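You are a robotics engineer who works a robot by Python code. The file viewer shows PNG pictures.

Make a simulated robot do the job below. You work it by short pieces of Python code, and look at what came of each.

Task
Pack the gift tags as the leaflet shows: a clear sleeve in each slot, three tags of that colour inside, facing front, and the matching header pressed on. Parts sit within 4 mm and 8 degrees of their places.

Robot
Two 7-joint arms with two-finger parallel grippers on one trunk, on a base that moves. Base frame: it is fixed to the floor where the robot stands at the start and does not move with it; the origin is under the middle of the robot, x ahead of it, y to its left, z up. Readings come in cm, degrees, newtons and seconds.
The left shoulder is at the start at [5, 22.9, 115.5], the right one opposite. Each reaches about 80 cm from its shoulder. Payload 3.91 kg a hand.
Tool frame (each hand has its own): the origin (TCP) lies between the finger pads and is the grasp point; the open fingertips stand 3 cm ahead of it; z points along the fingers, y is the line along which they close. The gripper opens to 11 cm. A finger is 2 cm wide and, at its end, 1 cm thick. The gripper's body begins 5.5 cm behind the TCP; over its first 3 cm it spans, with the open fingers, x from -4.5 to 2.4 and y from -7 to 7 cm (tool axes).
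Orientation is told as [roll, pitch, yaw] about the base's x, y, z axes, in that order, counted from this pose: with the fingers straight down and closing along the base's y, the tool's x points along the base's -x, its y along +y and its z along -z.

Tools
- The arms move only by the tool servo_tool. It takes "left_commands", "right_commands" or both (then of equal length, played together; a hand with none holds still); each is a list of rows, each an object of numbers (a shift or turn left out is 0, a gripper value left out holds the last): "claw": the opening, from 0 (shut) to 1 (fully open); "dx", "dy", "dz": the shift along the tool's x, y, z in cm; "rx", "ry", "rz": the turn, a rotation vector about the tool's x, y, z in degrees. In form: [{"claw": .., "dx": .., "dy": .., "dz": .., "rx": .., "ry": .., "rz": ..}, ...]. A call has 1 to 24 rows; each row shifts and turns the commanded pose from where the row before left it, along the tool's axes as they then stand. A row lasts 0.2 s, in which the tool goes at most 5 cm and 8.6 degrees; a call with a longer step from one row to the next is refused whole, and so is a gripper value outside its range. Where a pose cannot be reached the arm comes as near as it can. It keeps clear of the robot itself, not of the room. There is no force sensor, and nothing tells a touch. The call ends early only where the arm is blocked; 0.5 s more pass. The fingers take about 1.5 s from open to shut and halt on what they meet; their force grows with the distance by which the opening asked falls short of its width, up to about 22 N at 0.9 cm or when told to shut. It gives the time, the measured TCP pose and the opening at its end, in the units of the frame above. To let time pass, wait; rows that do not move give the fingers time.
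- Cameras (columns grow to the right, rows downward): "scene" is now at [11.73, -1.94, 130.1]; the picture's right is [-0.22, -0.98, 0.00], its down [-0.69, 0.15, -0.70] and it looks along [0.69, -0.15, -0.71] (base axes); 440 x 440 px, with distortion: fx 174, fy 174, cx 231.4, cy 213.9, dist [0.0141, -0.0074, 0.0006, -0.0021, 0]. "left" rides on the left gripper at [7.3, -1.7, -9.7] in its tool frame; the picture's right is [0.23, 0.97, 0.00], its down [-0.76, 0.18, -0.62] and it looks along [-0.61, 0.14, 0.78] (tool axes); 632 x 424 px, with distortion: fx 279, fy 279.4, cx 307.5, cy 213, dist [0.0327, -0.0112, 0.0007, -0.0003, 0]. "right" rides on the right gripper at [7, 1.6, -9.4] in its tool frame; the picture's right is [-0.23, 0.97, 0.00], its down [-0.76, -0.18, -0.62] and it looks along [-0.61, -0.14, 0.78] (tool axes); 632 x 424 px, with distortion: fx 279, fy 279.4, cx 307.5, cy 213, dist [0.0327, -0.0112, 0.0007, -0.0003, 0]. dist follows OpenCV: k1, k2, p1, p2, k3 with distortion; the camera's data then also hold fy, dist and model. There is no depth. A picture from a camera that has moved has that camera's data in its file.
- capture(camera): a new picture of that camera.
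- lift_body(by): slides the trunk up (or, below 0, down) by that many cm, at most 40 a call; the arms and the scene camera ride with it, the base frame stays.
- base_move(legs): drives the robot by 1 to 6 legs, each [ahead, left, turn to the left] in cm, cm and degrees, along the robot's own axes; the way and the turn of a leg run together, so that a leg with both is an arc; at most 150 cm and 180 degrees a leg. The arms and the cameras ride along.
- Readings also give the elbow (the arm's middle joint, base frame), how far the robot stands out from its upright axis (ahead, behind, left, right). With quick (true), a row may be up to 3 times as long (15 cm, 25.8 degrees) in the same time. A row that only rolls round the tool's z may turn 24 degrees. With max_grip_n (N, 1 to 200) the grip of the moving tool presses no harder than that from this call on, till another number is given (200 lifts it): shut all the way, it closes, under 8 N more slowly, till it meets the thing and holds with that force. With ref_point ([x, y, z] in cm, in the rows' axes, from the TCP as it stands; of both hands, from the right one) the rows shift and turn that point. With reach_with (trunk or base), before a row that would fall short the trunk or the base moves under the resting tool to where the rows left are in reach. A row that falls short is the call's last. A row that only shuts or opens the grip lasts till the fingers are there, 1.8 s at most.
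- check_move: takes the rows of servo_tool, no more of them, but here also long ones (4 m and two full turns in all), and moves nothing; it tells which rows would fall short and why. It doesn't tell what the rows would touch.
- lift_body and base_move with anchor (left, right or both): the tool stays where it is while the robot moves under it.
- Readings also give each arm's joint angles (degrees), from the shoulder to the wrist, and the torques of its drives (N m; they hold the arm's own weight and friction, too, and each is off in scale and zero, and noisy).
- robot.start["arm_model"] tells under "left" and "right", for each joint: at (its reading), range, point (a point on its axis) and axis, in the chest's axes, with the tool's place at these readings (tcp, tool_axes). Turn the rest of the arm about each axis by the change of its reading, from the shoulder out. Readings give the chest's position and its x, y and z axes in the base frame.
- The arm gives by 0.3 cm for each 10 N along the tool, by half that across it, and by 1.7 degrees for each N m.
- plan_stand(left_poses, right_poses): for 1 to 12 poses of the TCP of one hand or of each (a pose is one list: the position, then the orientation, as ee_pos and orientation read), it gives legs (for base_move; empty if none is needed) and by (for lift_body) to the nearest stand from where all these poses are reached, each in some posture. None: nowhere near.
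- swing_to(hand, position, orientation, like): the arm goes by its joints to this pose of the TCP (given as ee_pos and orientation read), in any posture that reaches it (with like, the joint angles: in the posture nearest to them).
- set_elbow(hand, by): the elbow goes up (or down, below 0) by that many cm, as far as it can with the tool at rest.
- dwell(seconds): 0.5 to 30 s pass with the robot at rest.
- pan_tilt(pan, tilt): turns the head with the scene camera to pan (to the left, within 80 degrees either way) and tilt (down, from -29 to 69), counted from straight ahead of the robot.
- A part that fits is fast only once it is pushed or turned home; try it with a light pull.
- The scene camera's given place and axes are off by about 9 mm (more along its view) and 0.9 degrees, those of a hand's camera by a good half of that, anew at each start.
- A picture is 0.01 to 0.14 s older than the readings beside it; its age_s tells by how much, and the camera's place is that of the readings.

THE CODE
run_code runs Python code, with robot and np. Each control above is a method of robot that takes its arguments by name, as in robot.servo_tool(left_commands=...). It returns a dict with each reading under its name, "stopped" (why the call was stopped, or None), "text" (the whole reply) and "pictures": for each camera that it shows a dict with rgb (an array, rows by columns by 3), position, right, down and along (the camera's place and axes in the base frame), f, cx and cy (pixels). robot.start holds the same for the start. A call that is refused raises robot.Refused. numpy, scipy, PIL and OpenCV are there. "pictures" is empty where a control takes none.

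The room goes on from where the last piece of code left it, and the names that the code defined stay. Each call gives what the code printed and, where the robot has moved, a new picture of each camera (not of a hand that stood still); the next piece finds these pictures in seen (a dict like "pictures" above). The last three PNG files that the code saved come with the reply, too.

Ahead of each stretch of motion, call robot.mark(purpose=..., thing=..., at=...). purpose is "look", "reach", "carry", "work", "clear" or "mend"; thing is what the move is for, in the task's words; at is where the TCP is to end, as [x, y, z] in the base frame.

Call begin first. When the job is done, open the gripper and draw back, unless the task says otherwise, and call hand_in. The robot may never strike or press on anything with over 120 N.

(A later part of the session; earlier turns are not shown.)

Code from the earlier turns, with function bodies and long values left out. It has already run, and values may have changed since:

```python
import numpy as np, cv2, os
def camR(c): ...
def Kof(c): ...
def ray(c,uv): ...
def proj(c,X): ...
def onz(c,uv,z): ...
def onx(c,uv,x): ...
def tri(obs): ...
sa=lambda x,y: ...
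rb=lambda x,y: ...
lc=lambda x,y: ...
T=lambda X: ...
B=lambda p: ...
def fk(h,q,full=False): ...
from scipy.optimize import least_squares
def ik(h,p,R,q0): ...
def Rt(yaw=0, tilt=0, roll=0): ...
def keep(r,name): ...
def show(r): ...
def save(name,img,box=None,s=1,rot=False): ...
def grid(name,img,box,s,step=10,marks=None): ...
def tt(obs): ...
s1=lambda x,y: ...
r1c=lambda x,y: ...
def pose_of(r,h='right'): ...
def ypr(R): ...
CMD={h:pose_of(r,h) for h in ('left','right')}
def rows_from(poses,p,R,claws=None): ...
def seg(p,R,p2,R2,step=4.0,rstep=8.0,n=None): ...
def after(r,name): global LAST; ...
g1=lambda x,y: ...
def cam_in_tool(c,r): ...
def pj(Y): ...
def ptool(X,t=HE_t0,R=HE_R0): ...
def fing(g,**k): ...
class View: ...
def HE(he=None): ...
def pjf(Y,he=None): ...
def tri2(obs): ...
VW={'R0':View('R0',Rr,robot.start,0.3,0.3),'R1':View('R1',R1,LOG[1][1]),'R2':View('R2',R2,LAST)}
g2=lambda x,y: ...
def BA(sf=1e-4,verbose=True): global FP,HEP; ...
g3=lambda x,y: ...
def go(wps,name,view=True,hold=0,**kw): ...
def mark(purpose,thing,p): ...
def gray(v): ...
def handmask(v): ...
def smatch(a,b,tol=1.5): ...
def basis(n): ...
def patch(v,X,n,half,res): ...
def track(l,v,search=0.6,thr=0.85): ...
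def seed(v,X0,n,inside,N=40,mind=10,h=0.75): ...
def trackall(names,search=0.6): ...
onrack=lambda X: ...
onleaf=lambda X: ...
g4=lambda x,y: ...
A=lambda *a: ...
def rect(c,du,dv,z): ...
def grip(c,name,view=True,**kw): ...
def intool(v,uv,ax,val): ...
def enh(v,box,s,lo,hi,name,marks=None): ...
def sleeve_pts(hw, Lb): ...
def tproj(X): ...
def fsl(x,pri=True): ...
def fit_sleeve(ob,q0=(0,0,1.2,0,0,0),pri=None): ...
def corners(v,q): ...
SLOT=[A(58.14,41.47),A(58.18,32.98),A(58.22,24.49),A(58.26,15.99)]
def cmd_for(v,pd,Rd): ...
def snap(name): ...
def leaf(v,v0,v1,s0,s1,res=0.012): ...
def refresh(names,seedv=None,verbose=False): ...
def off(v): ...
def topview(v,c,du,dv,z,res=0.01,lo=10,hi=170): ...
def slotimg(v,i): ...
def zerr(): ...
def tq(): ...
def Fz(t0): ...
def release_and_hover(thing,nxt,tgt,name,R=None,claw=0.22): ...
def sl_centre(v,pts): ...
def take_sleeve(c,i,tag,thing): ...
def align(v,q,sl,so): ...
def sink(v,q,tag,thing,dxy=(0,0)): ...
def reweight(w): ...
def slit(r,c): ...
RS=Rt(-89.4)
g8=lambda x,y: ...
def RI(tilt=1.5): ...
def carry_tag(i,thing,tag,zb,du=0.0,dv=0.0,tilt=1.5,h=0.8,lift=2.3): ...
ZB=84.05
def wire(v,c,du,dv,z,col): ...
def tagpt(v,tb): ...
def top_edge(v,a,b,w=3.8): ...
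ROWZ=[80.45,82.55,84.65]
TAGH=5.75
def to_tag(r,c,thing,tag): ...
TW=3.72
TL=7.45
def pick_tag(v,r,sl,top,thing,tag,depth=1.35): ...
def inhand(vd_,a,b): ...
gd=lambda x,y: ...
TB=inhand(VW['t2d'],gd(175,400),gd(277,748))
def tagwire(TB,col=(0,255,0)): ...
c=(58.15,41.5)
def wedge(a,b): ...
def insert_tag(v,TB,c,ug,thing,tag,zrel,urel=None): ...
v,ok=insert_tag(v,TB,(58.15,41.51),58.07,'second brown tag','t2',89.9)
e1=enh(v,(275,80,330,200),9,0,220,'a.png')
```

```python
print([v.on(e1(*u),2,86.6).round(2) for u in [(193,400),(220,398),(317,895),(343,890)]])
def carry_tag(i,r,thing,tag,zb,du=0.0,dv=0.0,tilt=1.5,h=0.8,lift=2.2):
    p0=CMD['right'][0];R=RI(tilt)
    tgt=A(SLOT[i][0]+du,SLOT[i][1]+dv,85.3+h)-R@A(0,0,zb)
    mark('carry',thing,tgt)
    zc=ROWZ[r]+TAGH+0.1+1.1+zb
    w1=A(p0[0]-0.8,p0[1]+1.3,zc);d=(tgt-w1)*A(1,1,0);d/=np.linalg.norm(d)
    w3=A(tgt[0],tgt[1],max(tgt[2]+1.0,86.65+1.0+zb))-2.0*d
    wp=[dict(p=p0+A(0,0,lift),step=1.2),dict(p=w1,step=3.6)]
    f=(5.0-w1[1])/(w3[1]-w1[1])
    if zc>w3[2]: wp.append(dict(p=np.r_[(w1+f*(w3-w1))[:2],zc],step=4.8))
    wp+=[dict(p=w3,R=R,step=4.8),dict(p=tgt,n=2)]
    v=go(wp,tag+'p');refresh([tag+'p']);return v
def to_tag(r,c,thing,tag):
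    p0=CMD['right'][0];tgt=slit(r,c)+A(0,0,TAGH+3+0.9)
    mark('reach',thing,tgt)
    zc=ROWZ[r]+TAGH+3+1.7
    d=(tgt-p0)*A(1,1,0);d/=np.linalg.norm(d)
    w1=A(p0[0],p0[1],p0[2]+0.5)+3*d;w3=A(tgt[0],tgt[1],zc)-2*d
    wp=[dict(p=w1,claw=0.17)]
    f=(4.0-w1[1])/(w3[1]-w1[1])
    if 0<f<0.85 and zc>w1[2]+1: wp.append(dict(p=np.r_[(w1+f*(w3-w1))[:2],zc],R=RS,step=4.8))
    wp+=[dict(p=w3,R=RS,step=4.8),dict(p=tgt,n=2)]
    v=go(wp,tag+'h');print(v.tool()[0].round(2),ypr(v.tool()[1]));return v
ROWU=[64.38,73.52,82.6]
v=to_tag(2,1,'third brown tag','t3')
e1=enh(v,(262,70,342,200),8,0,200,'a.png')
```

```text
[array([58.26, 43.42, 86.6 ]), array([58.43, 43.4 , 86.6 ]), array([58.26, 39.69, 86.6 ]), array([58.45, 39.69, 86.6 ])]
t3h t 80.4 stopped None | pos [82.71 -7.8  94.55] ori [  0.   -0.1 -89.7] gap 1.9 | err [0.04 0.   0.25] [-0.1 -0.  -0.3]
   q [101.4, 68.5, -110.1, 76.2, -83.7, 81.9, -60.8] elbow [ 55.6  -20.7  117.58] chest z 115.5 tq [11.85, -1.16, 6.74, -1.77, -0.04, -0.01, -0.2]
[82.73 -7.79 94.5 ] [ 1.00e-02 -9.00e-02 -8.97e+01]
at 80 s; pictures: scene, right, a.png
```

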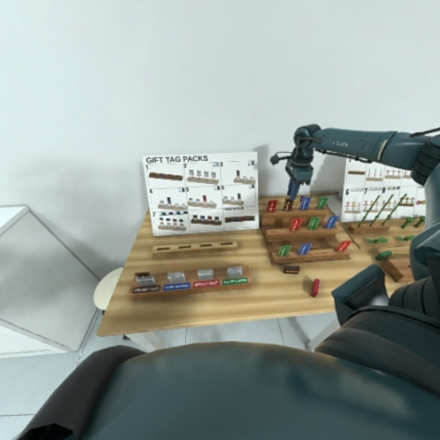

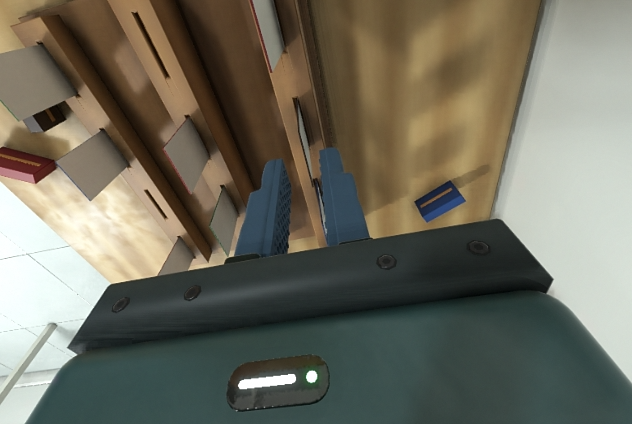

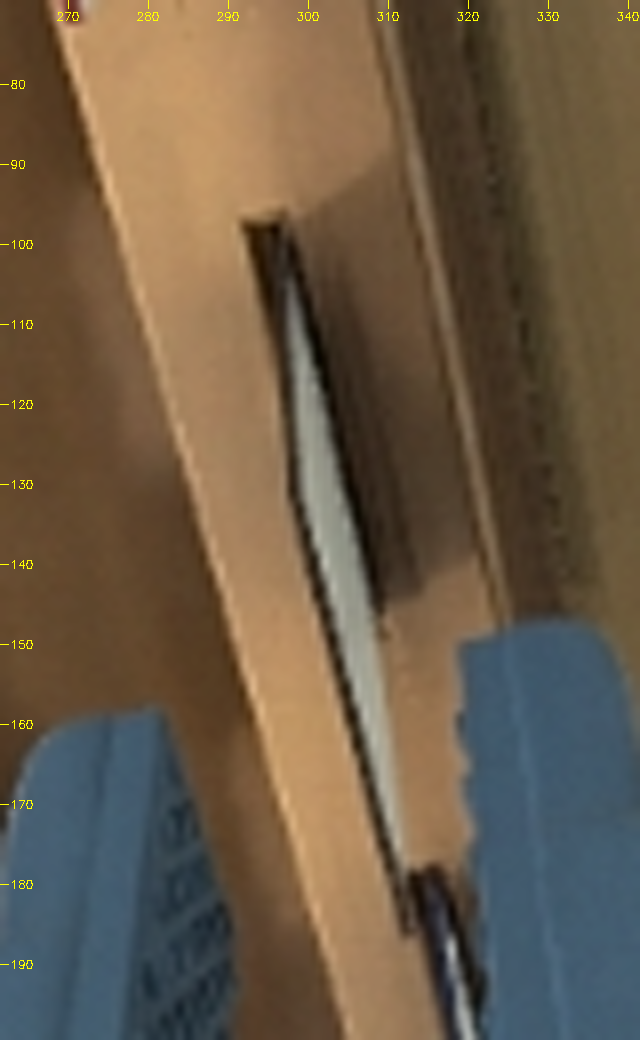

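```python
vg=pick_tag(v,2,[e1(238,218),e1(290,210)],[e1(294,490),e1(409,937)],'third brown tag','t3')
gd=enh(VW['t3d'],(275,90,330,225),8,0,200,'b.png')
v=carry_tag(0,2,'third brown tag','t3',9.15,du=-0.05,dv=0.0,h=2.1)
e1=enh(v,(275,65,330,175),10,0,220,'a.png')
```

```text
slit [[82.29, -5.72, 84.65], [82.76, -5.76, 84.65]] top [[82.83, -5.92, 90.5], [82.85, -9.67, 90.5]] width 3.75
move [-0.18 -0.01 -2.35]
t3d t 81.4 stopped None | pos [82.5  -7.66 92.14] ori [  0.1  -0.2 -89.7] gap 1.9 | err [0.01 0.15 0.19] [-0.2 -0.1 -0.3]
   q [98.5, 68.4, -110.5, 76.4, -84.1, 78.6, -60.6] elbow [ 55.87 -20.67 117.09] chest z 115.5 tq [11.69, -0.51, 6.46, -1.78, 0.0, -0.06, -0.15]
t3g t 82.2 stopped None | pos [82.5  -7.66 92.15] ori [  0.1  -0.2 -89.7] gap 0.03 | err [0.01 0.15 0.2 ] [-0.2 -0.1 -0.3]
   q [98.5, 68.4, -110.5, 76.4, -84.1, 78.6, -60.6] elbow [ 55.97 -20.67 116.75] chest z 115.5 tq [10.79, -0.81, 6.12, -1.52, 0.02, -0.07, -0.14]
t3p t 86.4 stopped None | pos [58.33 41.62 96.47] ori [ -1.4  -0.1 -89.7] gap 0.03 | err [-0.    0.15 -0.08] [-0.11 -0.1   0.  ]
   q [100.2, 3.7, -102.9, 81.2, -76.5, 79.6, 7.8] elbow [ 60.79  12.2  120.31] chest z 115.31 tq [14.52, 1.81, 6.46, -2.11, -0.05, -0.21, -0.12]
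t3p landmarks 32 tool [58.34 41.65 96.45] [ -1.4   -0.1  -89.71]
at 86 s; pictures: scene, right, b.png, a.png
```

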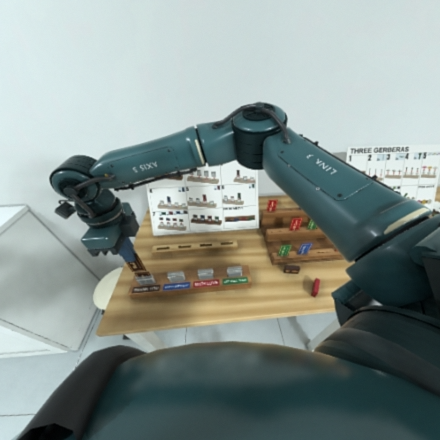

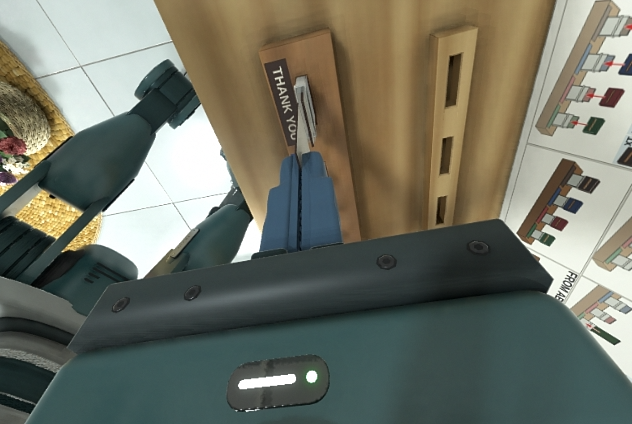

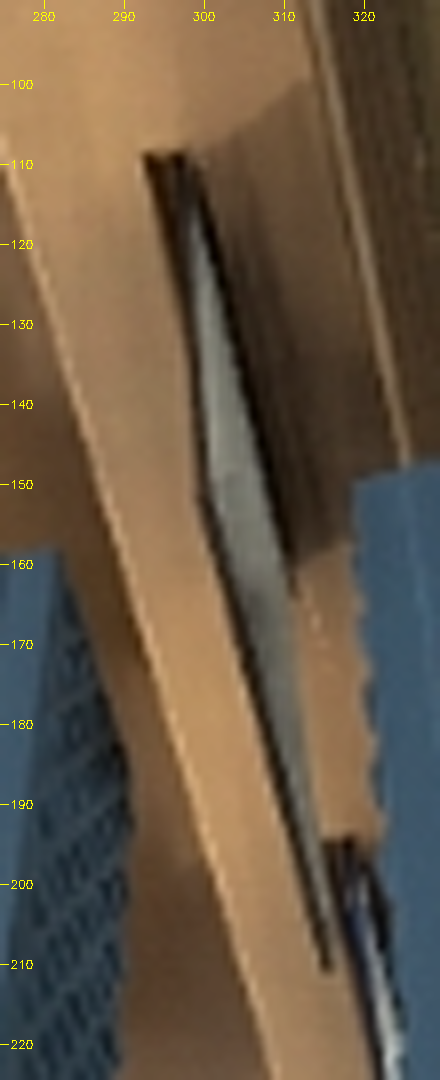

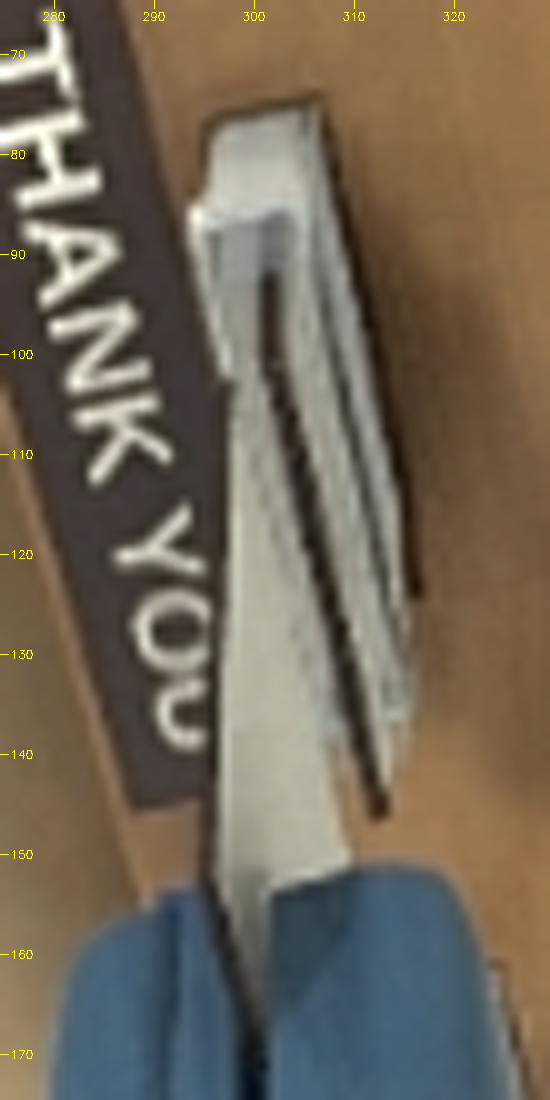

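```python
def inhand2(vd_,a,b,v,bot):
    T1=inhand(vd_,a,b);T2=intool(v,bot,2,T1[2]);print('bottom by top',T1.round(2),'by picture',T2.round(2))
    return A((T1[0]+T2[0])/2,T2[1],T1[2])
OFF0=A(0.02,0.06,-0.07)
def insert_tag(v,TB,c,ug,thing,tag,zrel,um=None,urel=None):
    goal=A(ug,c[1]+TW/2,85.55);gm=goal.copy();gm[0]=ug if um is None else um
    d=gm-tagpt(v,TB)+0.6*(off(v)-OFF0);print('correction',d.round(2));assert np.abs(d[:2]).max()<0.45
    mark('carry',thing,(ug+.22,c[1],zrel))
    p0=CMD['right'][0]
    wp=[dict(p=p0+d,n=2)] if d[2]>-1.2 else [dict(p=p0+d*A(1,1,0)+A(0,0,-.25),n=1),dict(p=p0+d,n=2)]
    vq=go(wp,tag+'q');refresh([tag+'q']);d=goal-tagpt(vq,TB);print('residual',d.round(2),'same grip',round(wedge(v,vq),3))
    if wedge(v,vq)<0.93: print('STOP');return vq,False
    p0=CMD['right'][0]+d*A(.85,.85,0);t0=tq();z0=zerr()
    vi_=go([dict(p=p0+A(0,0,-.1),n=1),dict(p=p0+A(0,0,d[2]-1.0),n=3)],tag+'i');refresh([tag+'i'])
    F,ze,w=Fz(t0),zerr()-z0,wedge(vq,vi_);print('entered',tagpt(vi_,TB).round(2),'F',round(F,1),'z',round(ze,2),'same grip',round(w,3))
    if F>3 or ze>0.2 or w<0.93: print('STOP');return vi_,False
    d=goal-tagpt(vi_,TB);d[2]=zrel-vi_.tool()[0][2]
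    if urel is not None: d[0]+=urel-ug
    vj=go([dict(p=CMD['right'][0]+d,step=1.2)],tag+'j')
    F,ze,w=Fz(t0),zerr()-z0,wedge(vq,vj);print('down F',round(F,1),'z',round(ze,2),'same grip',round(w,3))
    if F>4 or ze>0.3: print('STOP');return vj,False
    mark('clear',thing,(ug+.22,c[1],91.3))
    grip(0.14,tag+'o',view=False)
    v=go([dict(p=CMD['right'][0]+A(0,0,91.3-zrel),step=1.4)],tag+'c');refresh([tag+'c']);return v,True
TB=inhand2(VW['t3d'],gd(202,503),gd(329,970),v,e1(230,381))
print('tags',[v.on(e1(*u),2,86.6).round(2) for u in [(260,345),(373,820)]],'bead',[v.on(e1(*u),2,ZB).round(2) for u in [(208,232),(290,210)]])
v,ok=insert_tag(v,TB,(58.15,41.52),58.07,'third brown tag','t3',89.9,um=57.97,urel=57.98)
e1=enh(v,(275,80,330,200),9,0,220,'a.png')
```

```text
in hand: near [1.73 0.18 1.63] far [-1.98  0.2   1.63]
bottom by top [1.76 0.   9.08] by picture [ 1.82 -0.02  9.08]
tags [array([58.27, 43.42, 86.6 ]), array([58.3, 39.7, 86.6])] bead [array([57.81, 43.59, 84.05]), array([58.47, 43.61, 84.05])]
correction [-0.12  0.03 -1.83]
t3q t 87.4 stopped None | pos [58.22 41.59 94.66] ori [ -1.4  -0.2 -89.6] gap 0.03 | err [ 0.01  0.09 -0.05] [-0.21 -0.1   0.1 ]
   q [98.5, 3.6, -104.1, 81.5, -78.0, 77.9, 8.1] elbow [ 61.21  12.3  119.31] chest z 115.31 tq [14.74, 1.9, 6.71, -1.85, -0.04, -0.13, -0.11]
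t3q landmarks 29 tool [58.3  41.56 94.59] [ -1.41  -0.12 -89.68]
residual [0.02 0.05 0.05] same grip 0.99
t3i t 88.4 stopped None | pos [58.27 41.73 93.67] ori [ -1.2   0.  -89.7] gap 0.03 | err [ 0.05  0.2  -0.09] [-0.01 -0.3   0.  ]
   q [97.5, 3.2, -104.8, 81.1, -78.8, 77.0, 8.1] elbow [ 61.16  12.14 119.  ] chest z 115.31 tq [14.2, 0.64, 6.4, -1.71, -0.02, -0.14, -0.09]
t3i landmarks 24 tool [58.25 41.65 93.65] [-1.280e+00 -1.000e-02 -8.966e+01]
entered [58.02 43.44 84.56] F 1.4 z -0.04 same grip 0.985
t3j t 89.7 stopped None | pos [58.11 41.67 89.94] ori [ -1.2   0.  -89.7] gap 0.03 | err [-0.08  0.19 -0.07] [-0.01 -0.3   0.  ]
   q [94.0, 2.6, -107.2, 80.4, -81.6, 73.8, 8.4] elbow [ 61.25  12.57 116.99] chest z 115.31 tq [13.97, 0.81, 6.52, -1.62, -0.07, -0.14, -0.1]
down F 1.6 z -0.02 same grip 0.962
t3o t 90.2 stopped None | pos [58.11 41.67 89.93] ori [ -1.4   0.  -89.7] gap 1.5 | err [-0.08  0.19 -0.08] [-0.01 -0.1   0.  ]
   q [94.0, 2.6, -107.2, 80.4, -81.6, 73.8, 8.5] elbow [ 61.25  12.57 116.99] chest z 115.31 tq [14.39, 0.95, 6.7, -1.94, 0.02, -0.02, -0.14]
t3c t 90.9 stopped None | pos [58.12 41.43 91.29] ori [ -1.3  -0.  -89.7] gap 1.5 | err [-0.07 -0.04 -0.12] [-0.01 -0.2   0.  ]
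   q [95.3, 3.0, -106.2, 81.0, -80.7, 75.0, 8.5] elbow [ 61.41  12.68 117.51] chest z 115.31 tq [14.3, 1.3, 6.38, -1.78, 0.01, -0.06, -0.13]
t3c landmarks 18 tool [58.17 41.56 91.28] [ -1.32   0.   -89.68]
at 91 s; pictures: scene, right, a.png
```

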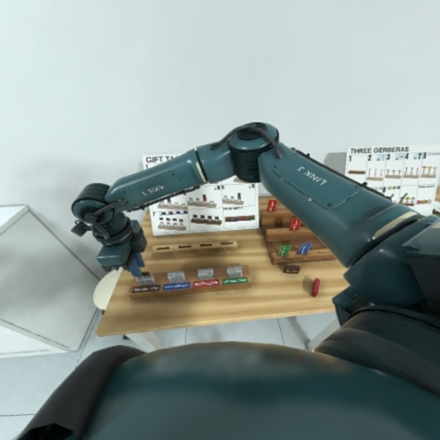

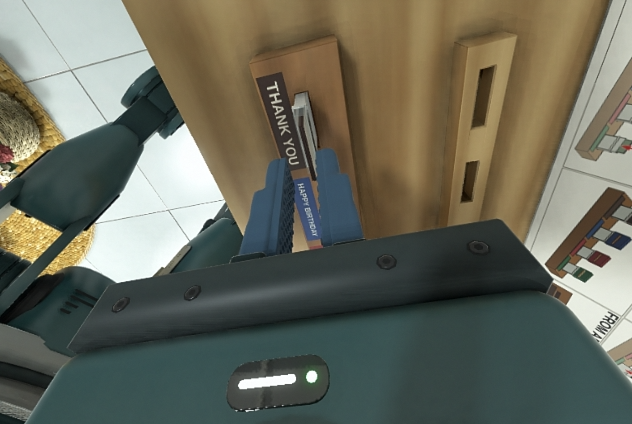

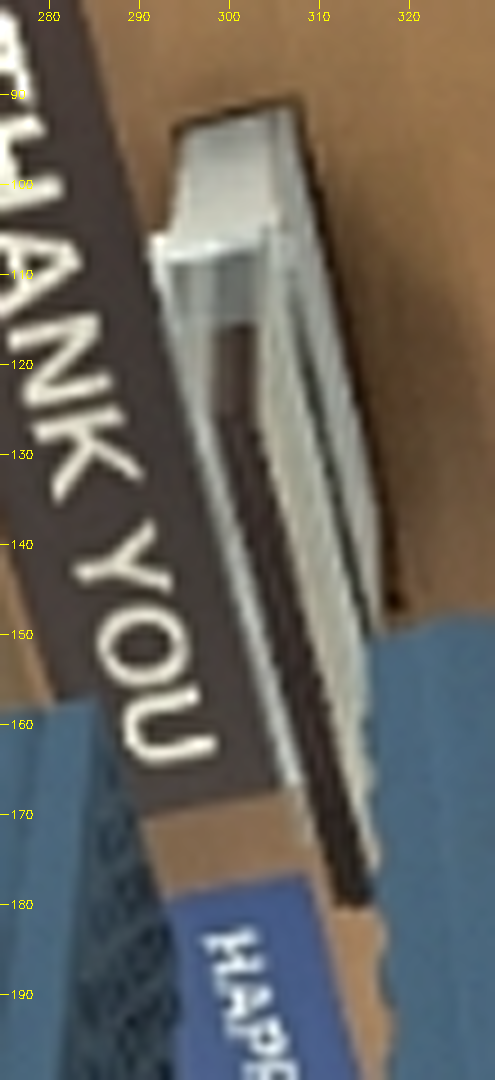

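```python
ROWU=[64.38,73.5,82.5]
v=to_tag(0,1,'first blue tag','t4')
e1=enh(v,(262,70,342,200),8,0,200,'a.png')
```

```text
t4h t 94.0 stopped None | pos [64.56 -7.73 90.02] ori [  0.1  -0.1 -89.1] gap 1.89 | err [ 0.11  0.07 -0.08] [-0.1 -0.1  0.3]
   q [104.8, 96.0, -116.6, 121.4, -97.8, 80.7, -41.6] elbow [ 43.98 -28.98 113.88] chest z 115.31 tq [4.61, -2.28, 6.36, -0.68, -0.01, -0.05, -0.18]
[64.6  -7.74 90.04] [  0.11  -0.09 -89.14]
at 94 s; pictures: scene, right, a.png
```

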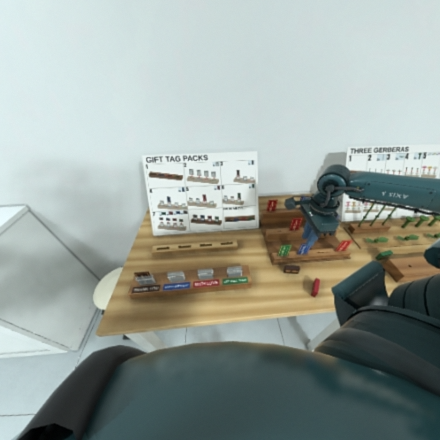

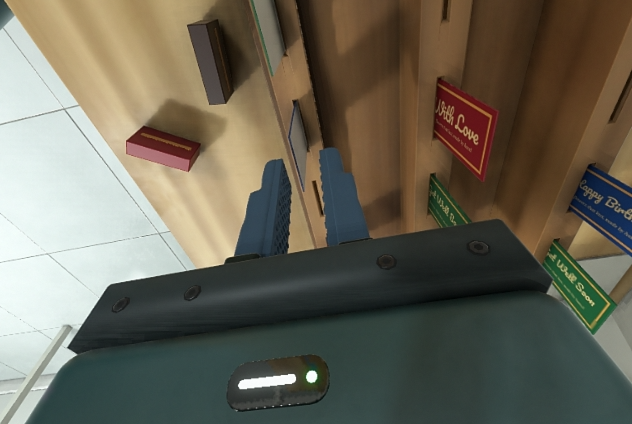

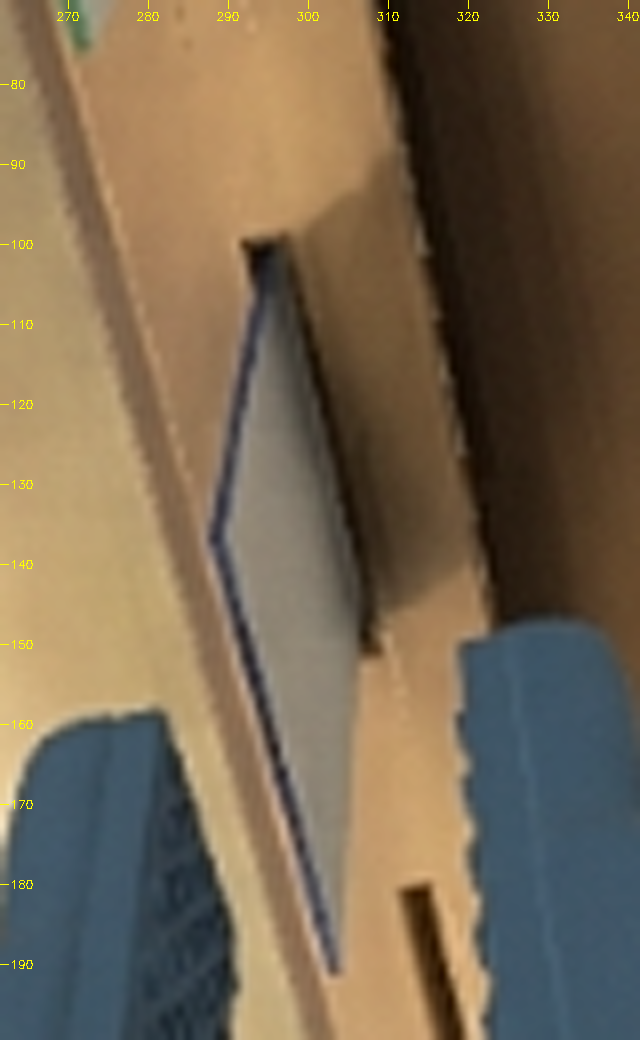

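```python
RS=Rt(-89.6)
vg=pick_tag(v,0,[e1(240,240),e1(290,231)],[e1(215,540),e1(335,974)],'first blue tag','t4')
gd=enh(VW['t4d'],(275,90,330,225),8,0,200,'b.png')
SLOT[1]=A(58.19,33.02)
v=carry_tag(1,0,'first blue tag','t4',9.15,du=0.0,dv=-0.05,h=0.9)
e1=enh(v,(275,65,330,175),10,0,220,'a.png')
```

```text
slit [[64.16, -5.78, 80.45], [64.61, -5.8, 80.45]] top [[64.11, -6.0, 86.3], [64.13, -9.66, 86.3]] width 3.67
move [-0.2  -0.09 -2.09]
t4d t 94.7 stopped None | pos [64.16 -7.73 87.94] ori [  0.1  -0.2 -89.1] gap 1.89 | err [-0.1   0.16 -0.07] [-0.2 -0.1  0.3]
   q [102.2, 95.7, -118.5, 121.2, -99.9, 76.8, -40.9] elbow [ 43.93 -28.53 114.16] chest z 115.31 tq [5.13, -0.95, 5.93, 0.1, -0.07, -0.08, -0.16]
t4g t 95.5 stopped None | pos [64.38 -7.85 87.95] ori [  0.3  -0.2 -89. ] gap 0.01 | err [ 0.12  0.05 -0.06] [-0.2 -0.3  0.4]
   q [102.2, 95.7, -118.5, 121.2, -100.0, 76.7, -40.8] elbow [ 43.93 -28.53 114.16] chest z 115.31 tq [4.51, -1.92, 5.83, -0.1, 0.26, 0.06, -0.16]
t4p t 98.8 stopped None | pos [58.52 32.78 95.19] ori [ -1.3  -0.2 -89.6] gap 0.01 | err [ 0.09 -0.19 -0.16] [-0.21 -0.2   0.1 ]
   q [102.9, 18.9, -107.3, 101.1, -78.8, 75.0, 11.4] elbow [ 62.93   4.02 121.52] chest z 115.41 tq [13.33, 1.57, 6.55, -1.82, -0.03, -0.15, -0.03]
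t4p landmarks 26 tool [58.51 32.84 95.16] [ -1.35  -0.17 -89.64]
at 99 s; pictures: scene, right, b.png, a.png
```

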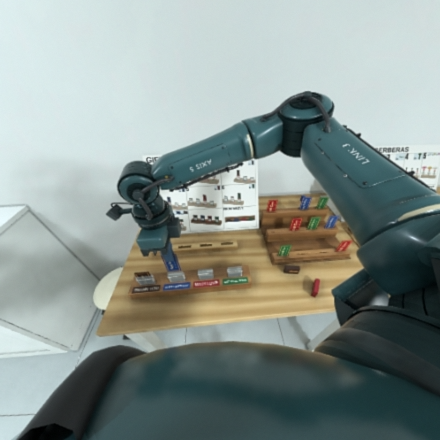

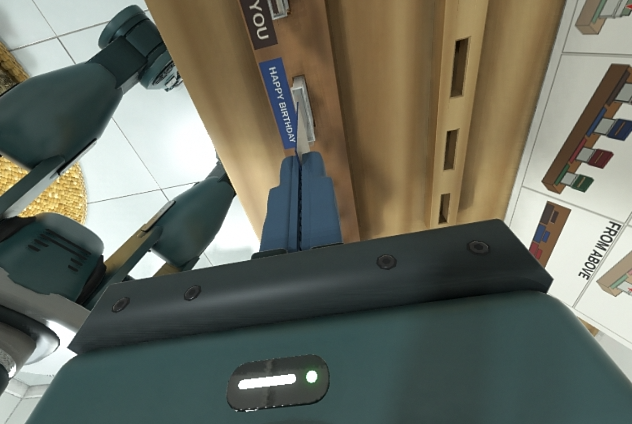

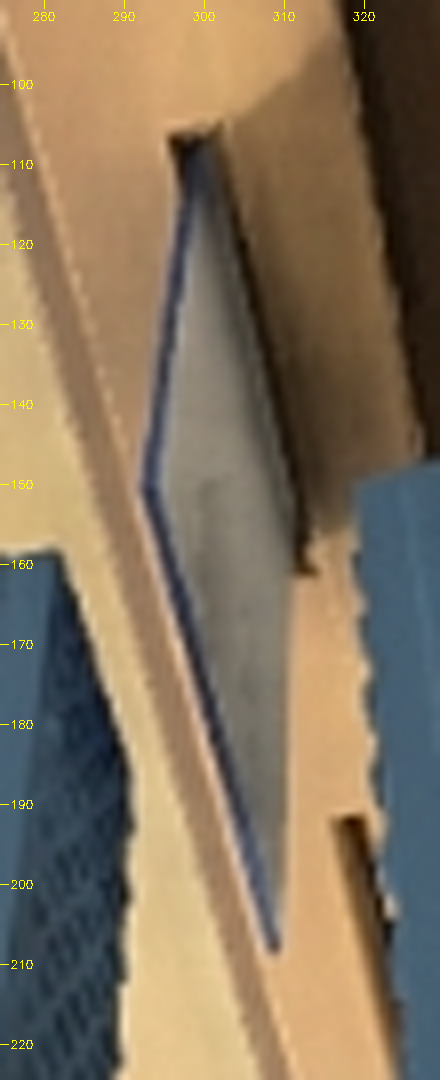

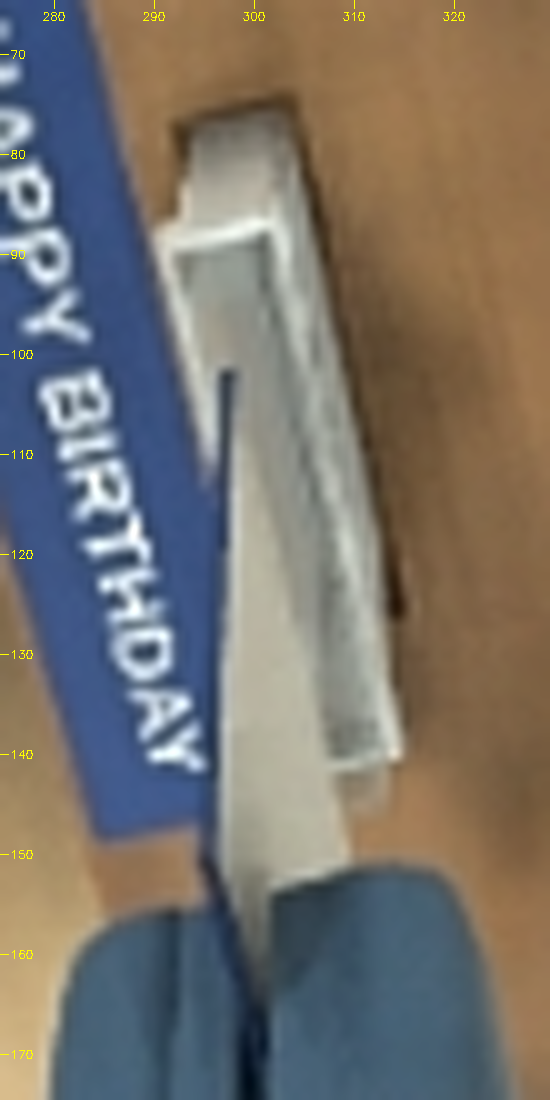

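```python
def sleeve_c(v,nf,nb,fin):
    a=np.array([v.on(u,2,ZB) for u in (nf,nb,fin)]);print('bead inner',a.round(2).tolist())
    return A((a[0,0]+a[1,0])/2+0.01,((a[0,1]+a[1,1])/2+a[2,1])/2)
TB=inhand2(VW['t4d'],gd(149,487),gd(275,954),v,e1(226,369))
c2=sleeve_c(v,e1(177,253),e1(268,232),e1(360,752));print(c2)
v,ok=insert_tag(v,TB,c2,c2[0],'first blue tag','t4',88.6,urel=c2[0]-0.02)
e1=enh(v,(275,80,330,200),9,0,220,'a.png')
```

```text
in hand: near [ 1.87 -0.12  1.72] far [-1.81 -0.16  1.72]
bottom by top [1.91 0.   9.17] by picture [ 1.88 -0.04  9.17]
bead inner [[57.86, 35.0, 84.05], [58.56, 35.0, 84.05], [58.37, 30.9, 84.05]]
[58.21978401 32.9487959 ]
correction [ 0.02 -0.01 -0.51]
t4q t 99.5 stopped None | pos [58.48 32.85 94.78] ori [ -1.3  -0.1 -89.6] gap 0.01 | err [ 0.03 -0.11 -0.06] [-0.11 -0.2   0.1 ]
   q [102.5, 18.8, -107.5, 101.1, -79.2, 74.6, 11.5] elbow [ 63.22   4.26 121.31] chest z 115.41 tq [12.8, 0.79, 6.27, -1.97, 0.01, -0.17, -0.14]
t4q landmarks 24 tool [58.49 32.82 94.81] [ -1.28  -0.09 -89.62]
residual [-0.01  0.11 -0.09] same grip 0.996
t4i t 100.7 stopped None | pos [58.4  33.05 93.62] ori [ -1.3  -0.1 -89.6] gap 0.01 | err [-0.03 -0.   -0.13] [-0.11 -0.2   0.1 ]
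   q [101.4, 18.3, -108.2, 100.8, -80.4, 73.6, 11.8] elbow [ 63.24   4.26 120.93] chest z 115.41 tq [12.85, 1.48, 6.32, -2.15, 0.01, -0.13, -0.12]
t4i landmarks 20 tool [58.39 33.03 93.7 ] [ -1.3   -0.09 -89.61]
entered [58.13 34.91 84.53] F -0.3 z -0.07 same grip 0.98
t4j t 102.1 stopped None | pos [58.43 32.9  88.49] ori [ -1.4  -0.1 -89.6] gap 0.01 | err [-0.08 -0.05 -0.16] [-0.11 -0.1   0.1 ]
   q [96.1, 17.2, -111.6, 99.0, -85.6, 69.4, 12.3] elbow [ 63.56   5.21 117.99] chest z 115.41 tq [13.46, 1.25, 6.61, -1.29, -0.08, -0.18, -0.1]
down F -1.5 z -0.1 same grip 0.971
t4o t 102.7 stopped None | pos [58.42 32.89 88.48] ori [ -1.3  -0.1 -89.6] gap 1.49 | err [-0.08 -0.06 -0.17] [-0.11 -0.2   0.1 ]
   q [96.1, 17.2, -111.6, 99.0, -85.7, 69.4, 12.4] elbow [ 63.56   5.21 117.99] chest z 115.41 tq [13.51, 0.86, 6.45, -1.51, 0.03, -0.08, -0.13]
t4c t 103.6 stopped None | pos [58.47 33.01 91.14] ori [ -1.3  -0.1 -89.6] gap 1.49 | err [-0.03  0.07 -0.21] [-0.11 -0.2   0.1 ]
   q [98.6, 17.9, -109.6, 100.0, -83.2, 71.8, 12.0] elbow [ 63.45   4.9  119.16] chest z 115.41 tq [13.24, 0.98, 6.34, -1.91, 0.07, 0.02, -0.14]
t4c landmarks 16 tool [58.53 32.99 91.17] [ -1.29  -0.11 -89.59]
at 104 s; pictures: scene, right, a.png
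```

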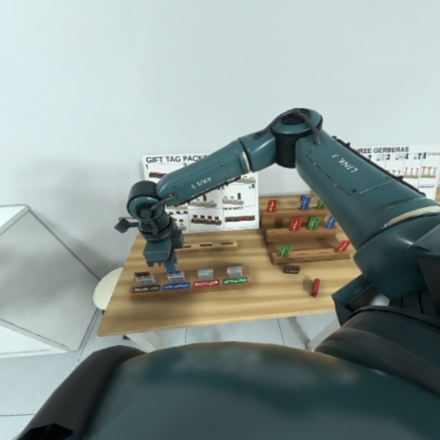

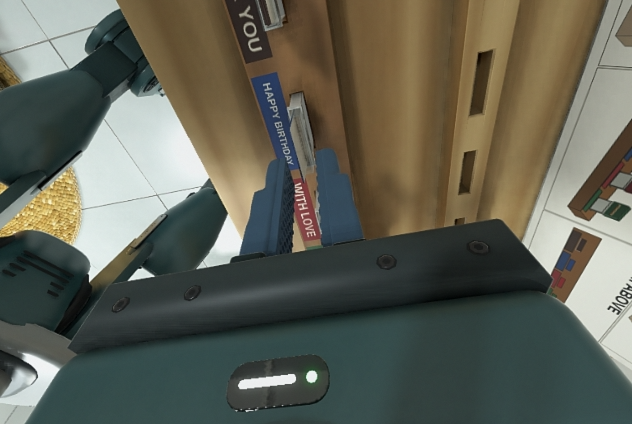

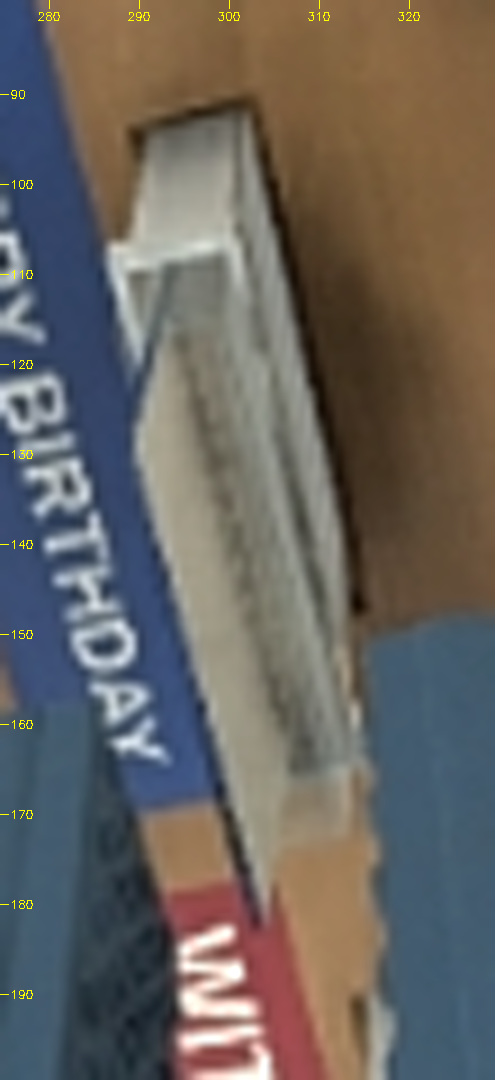

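```python
print('top',[v.on(e1(*u),2,86.6).round(2) for u in [(131,425),(258,925)]],'edge',[v.on(e1(*u),1,34.85).round(2) for u in [(131,425),(150,340),(168,265)]])
print(sleeve_c(v,e1(131,276),e1(224,254),e1(320,768)))
v=to_tag(1,3,'second blue tag','t5')
e1=enh(v,(262,70,342,200),8,0,200,'a.png')
```

```text
top [array([58.01, 34.97, 86.6 ]), array([57.95, 31.2 , 86.6 ])] edge [array([57.96, 34.85, 86.28]), array([58.  , 34.85, 84.82]), array([58.05, 34.85, 83.36])]
bead inner [[57.87, 35.05, 84.05], [58.55, 35.06, 84.05], [58.35, 30.96, 84.05]]
[58.21894568 33.00577868]
t5h t 107.0 stopped None | pos [ 73.83 -21.64  92.16] ori [  0.1   0.1 -89.6] gap 1.92 | err [ 0.12 -0.14 -0.04] [ 0.1 -0.1 -0. ]
   q [106.8, 94.6, -112.7, 88.5, -91.1, 83.9, -73.2] elbow [ 44.89 -28.52 114.36] chest z 115.23 tq [5.59, -2.41, 7.14, -0.79, -0.05, -0.14, -0.08]
[ 73.85 -21.64  92.19] [  0.09   0.12 -89.64]
at 107 s; pictures: scene, right, a.png
```

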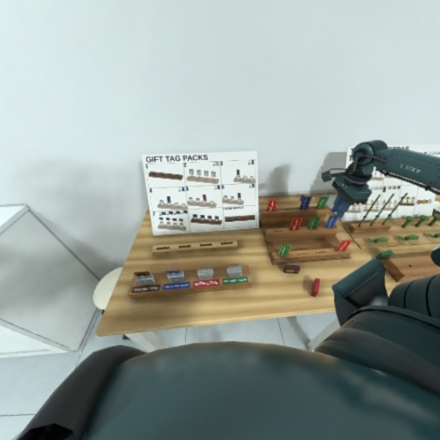

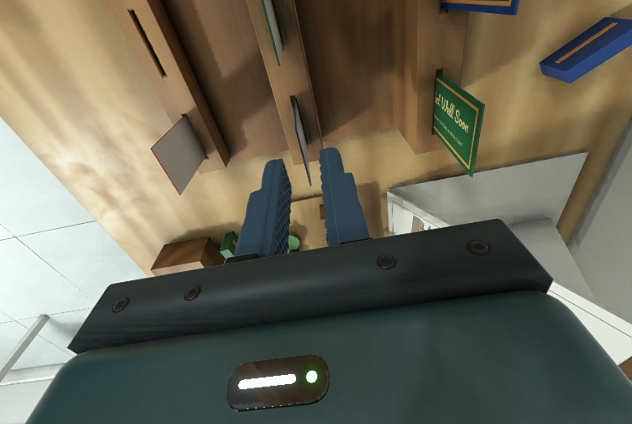

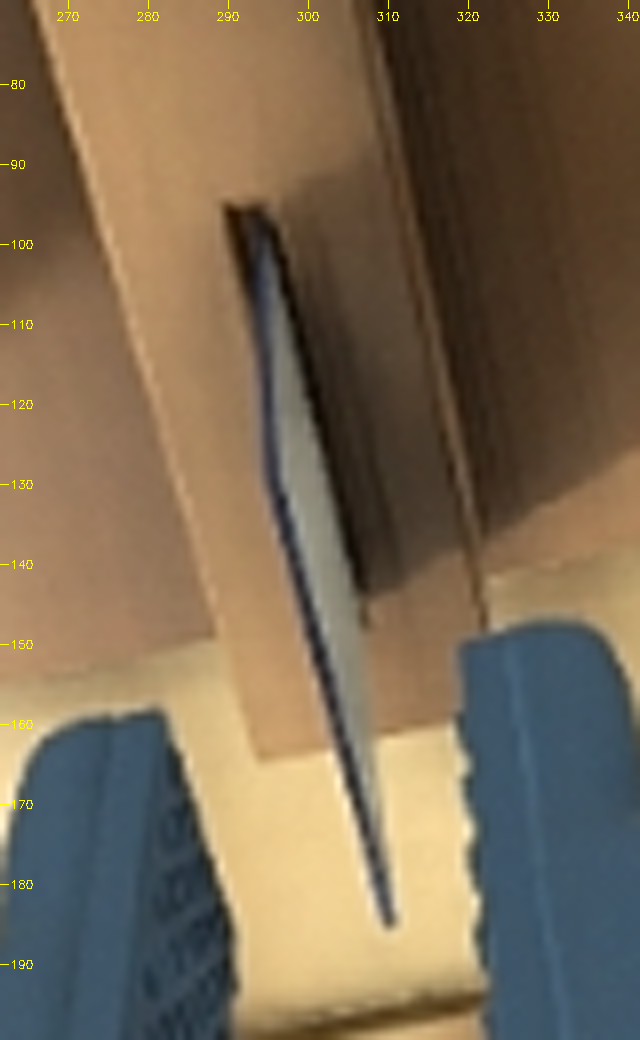

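```python
vg=pick_tag(v,1,[e1(222,203),e1(272,200)],[e1(270,478),e1(391,928)],'second blue tag','t5')
gd=enh(VW['t5d'],(275,90,330,225),8,0,200,'b.png')
v=carry_tag(1,1,'second blue tag','t5',9.15,du=0.15,dv=0.0,h=2.1,tilt=-1.5)
e1=enh(v,(275,65,330,175),10,0,220,'a.png')
```

```text
slit [[73.35, -19.33, 82.55], [73.78, -19.4, 82.55]] top [[73.84, -19.56, 88.4], [73.88, -23.26, 88.4]] width 3.69
move [-0.27  0.23 -2.14]
t5d t 107.9 stopped None | pos [ 73.58 -21.35  89.97] ori [  0.1   0.  -89.6] gap 1.92 | err [ 0.14 -0.08 -0.09] [ 0.  -0.1  0. ]
   q [104.5, 94.3, -114.4, 88.9, -90.9, 80.0, -72.4] elbow [ 44.73 -28.29 114.21] chest z 115.23 tq [5.43, -2.41, 7.14, -0.91, 0.01, -0.09, -0.15]
t5g t 108.4 stopped None | pos [ 73.57 -21.34  89.97] ori [  0.1   0.  -89.6] gap 0.04 | err [ 0.13 -0.07 -0.09] [ 0.  -0.1  0. ]
   q [104.5, 94.3, -114.3, 88.9, -90.9, 80.0, -72.5] elbow [ 44.73 -28.29 114.21] chest z 115.23 tq [5.79, -2.63, 6.78, -0.89, 0.02, -0.02, -0.07]
t5p t 112.5 stopped None | pos [57.96 33.05 96.45] ori [  1.7  -0.1 -89.7] gap 0.02 | err [-0.14  0.03 -0.1 ] [-0.09 -0.2   0.  ]
   q [101.4, 19.1, -102.6, 103.2, -83.1, 79.6, 15.2] elbow [ 63.08   4.09 121.09] chest z 115.36 tq [13.94, 1.33, 6.8, -1.93, -0.11, -0.2, -0.07]
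t5p landmarks 34 tool [57.99 33.08 96.47] [ 1.710e+00 -5.000e-02 -8.976e+01]
at 112 s; pictures: scene, right, b.png, a.png
```

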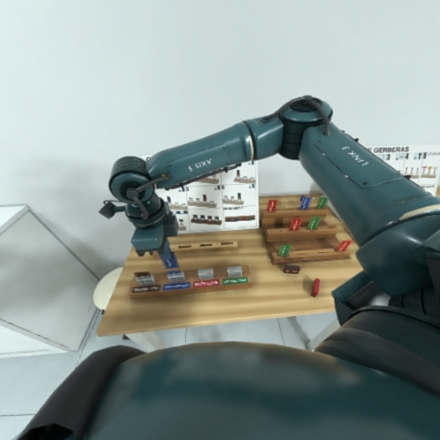

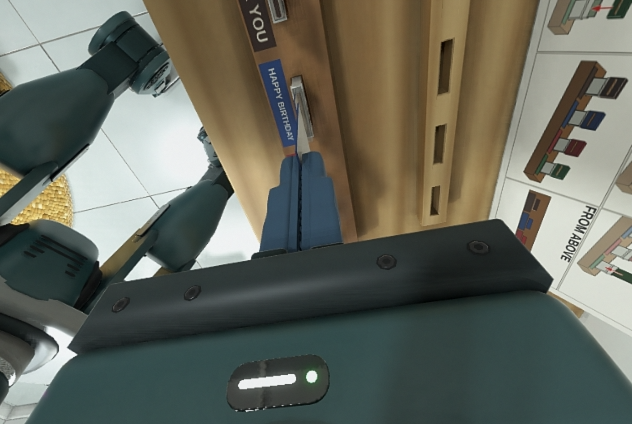

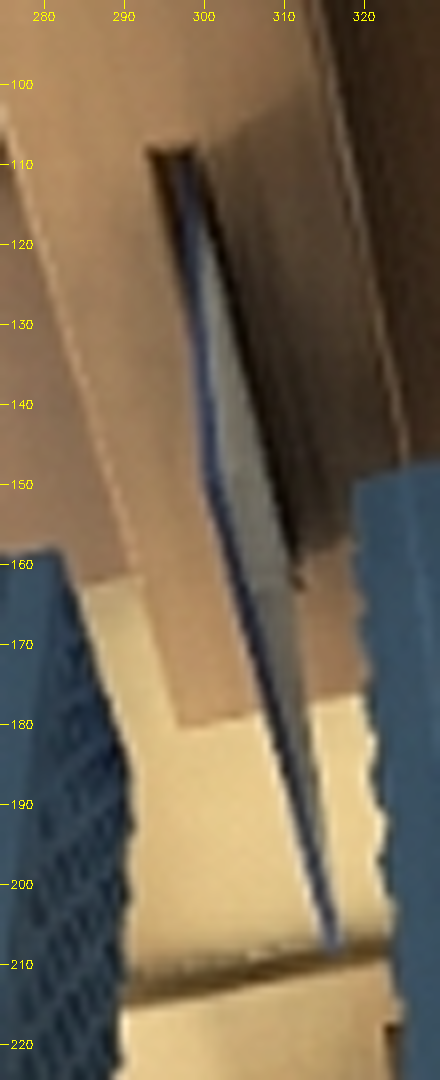

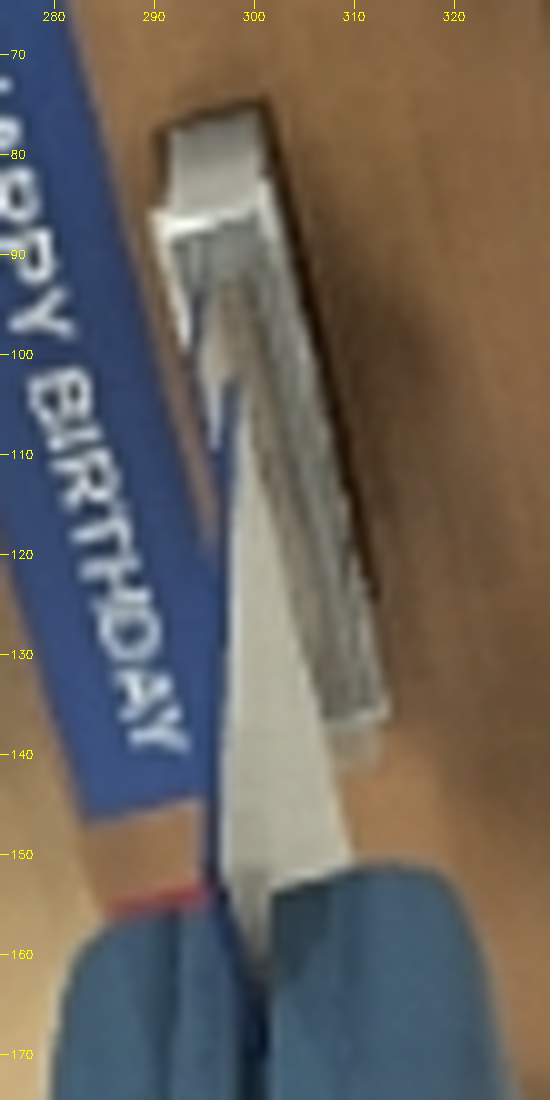

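```python
TB=inhand2(VW['t5d'],gd(209,485),gd(335,953),v,e1(232,381))
c2=sleeve_c(v,e1(171,239),e1(256,216),e1(350,716));print(c2,'first',v.on(e1(194,360),2,86.6).round(2))
v,ok=insert_tag(v,TB,A(58.22,33.0),58.3,'second blue tag','t5',89.9,um=58.34,urel=58.33)
e1=enh(v,(275,80,330,200),9,0,220,'a.png')
```

```text
in hand: near [1.81 0.25 1.69] far [-1.88  0.26  1.69]
bottom by top [1.83 0.   9.14] by picture [ 1.8  -0.02  9.14]
bead inner [[57.84, 35.05, 84.05], [58.53, 35.06, 84.05], [58.37, 30.93, 84.05]]
[58.19352183 32.99187683] first [57.97 34.86 86.6 ]
correction [ 0.02 -0.03 -1.79]
t5q t 113.4 stopped None | pos [57.89 33.09 94.75] ori [  1.7  -0.1 -89.7] gap 0.02 | err [-0.23  0.09 -0.01] [-0.09 -0.2   0.  ]
   q [99.6, 18.9, -103.9, 103.0, -85.1, 78.0, 15.4] elbow [ 63.18   4.17 120.15] chest z 115.36 tq [12.9, 1.65, 6.12, -1.69, -0.12, -0.09, -0.12]
t5q landmarks 30 tool [58.1  33.01 94.67] [ 1.710e+00 -4.000e-02 -8.978e+01]
residual [-0.05  0.04  0.02] same grip 0.978
t5i t 114.6 stopped None | pos [58.03 32.98 93.63] ori [  1.7   0.  -89.7] gap 0.02 | err [-0.05 -0.04 -0.15] [ 0.01 -0.2   0.  ]
   q [98.6, 18.7, -104.6, 103.0, -86.3, 77.1, 15.8] elbow [ 63.42   4.19 119.4 ] chest z 115.36 tq [12.9, 0.43, 6.68, -1.68, -0.05, -0.08, -0.17]
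t5i landmarks 26 tool [58.03 33.04 93.67] [ 1.710e+00  6.000e-02 -8.979e+01]
entered [58.28 34.86 84.53] F -0.6 z -0.14 same grip 0.975
t5j t 115.8 stopped None | pos [58.2  33.07 89.83] ori [  1.7  -0.1 -89.7] gap 0.02 | err [ 0.07  0.06 -0.18] [-0.09 -0.2   0.  ]
   q [94.8, 18.0, -107.3, 101.8, -90.4, 74.1, 16.2] elbow [ 63.69   4.9  117.42] chest z 115.36 tq [13.05, 0.94, 6.32, -1.21, -0.06, -0.15, -0.16]
down F -0.4 z -0.17 same grip 0.951
t5o t 116.3 stopped None | pos [58.2  33.07 89.82] ori [  1.7  -0.1 -89.7] gap 1.5 | err [ 0.07  0.06 -0.19] [-0.09 -0.2   0.  ]
   q [94.8, 18.0, -107.3, 101.7, -90.4, 74.1, 16.2] elbow [ 63.7    5.09 117.19] chest z 115.36 tq [13.28, 0.77, 6.65, -1.44, -0.01, -0.07, -0.15]
t5c t 116.9 stopped None | pos [58.15 33.12 91.36] ori [  1.7   0.  -89.7] gap 1.5 | err [ 0.02  0.11 -0.05] [ 0.01 -0.2   0.  ]
   q [96.1, 18.3, -106.1, 102.2, -88.9, 75.4, 15.9] elbow [ 63.6    4.63 118.25] chest z 115.36 tq [13.06, 1.05, 6.65, -1.18, 0.01, 0.04, -0.17]
t5c landmarks 17 tool [58.15 33.09 91.32] [ 1.690e+00  4.000e-02 -8.978e+01]
at 117 s; pictures: scene, right, a.png
```

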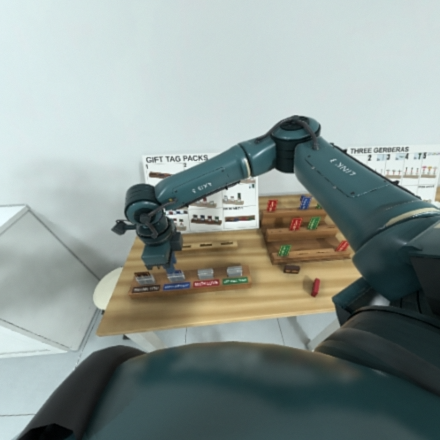

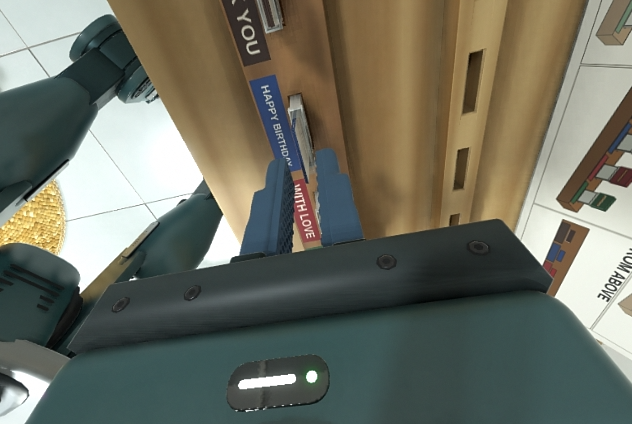

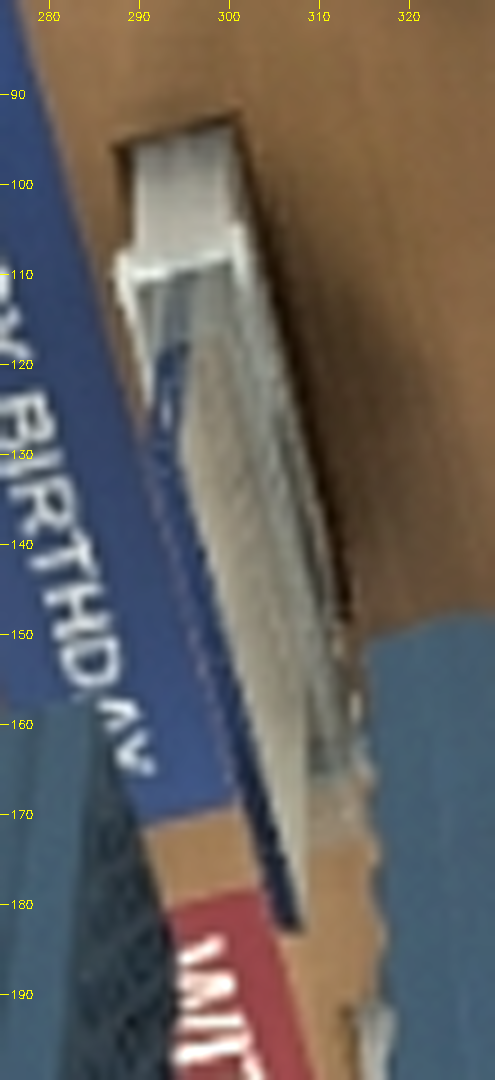

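```python
print('top',[v.on(e1(*u),2,86.6).round(2) for u in [(150,445),(181,445),(277,938),(303,932)]])
v=to_tag(2,2,'third blue tag','t6')
e1=enh(v,(262,70,342,200),8,0,200,'a.png')
```

```text
top [array([57.95, 34.88, 86.6 ]), array([58.14, 34.84, 86.6 ]), array([57.91, 31.1 , 86.6 ]), array([58.1, 31.1, 86.6])]
t6h t 120.2 stopped None | pos [ 82.82 -14.6   94.22] ori [  0.1  -0.2 -89.7] gap 1.89 | err [ 0.17  0.05 -0.08] [-0.2 -0.1 -0.1]
   q [104.3, 73.1, -114.2, 70.9, -82.8, 81.5, -70.9] elbow [ 54.24 -22.54 117.28] chest z 115.43 tq [10.41, -1.81, 6.46, -1.51, -0.06, -0.09, -0.11]
[ 82.81 -14.61  94.16] [  0.1   -0.17 -89.7 ]
at 120 s; pictures: scene, right, a.png
```

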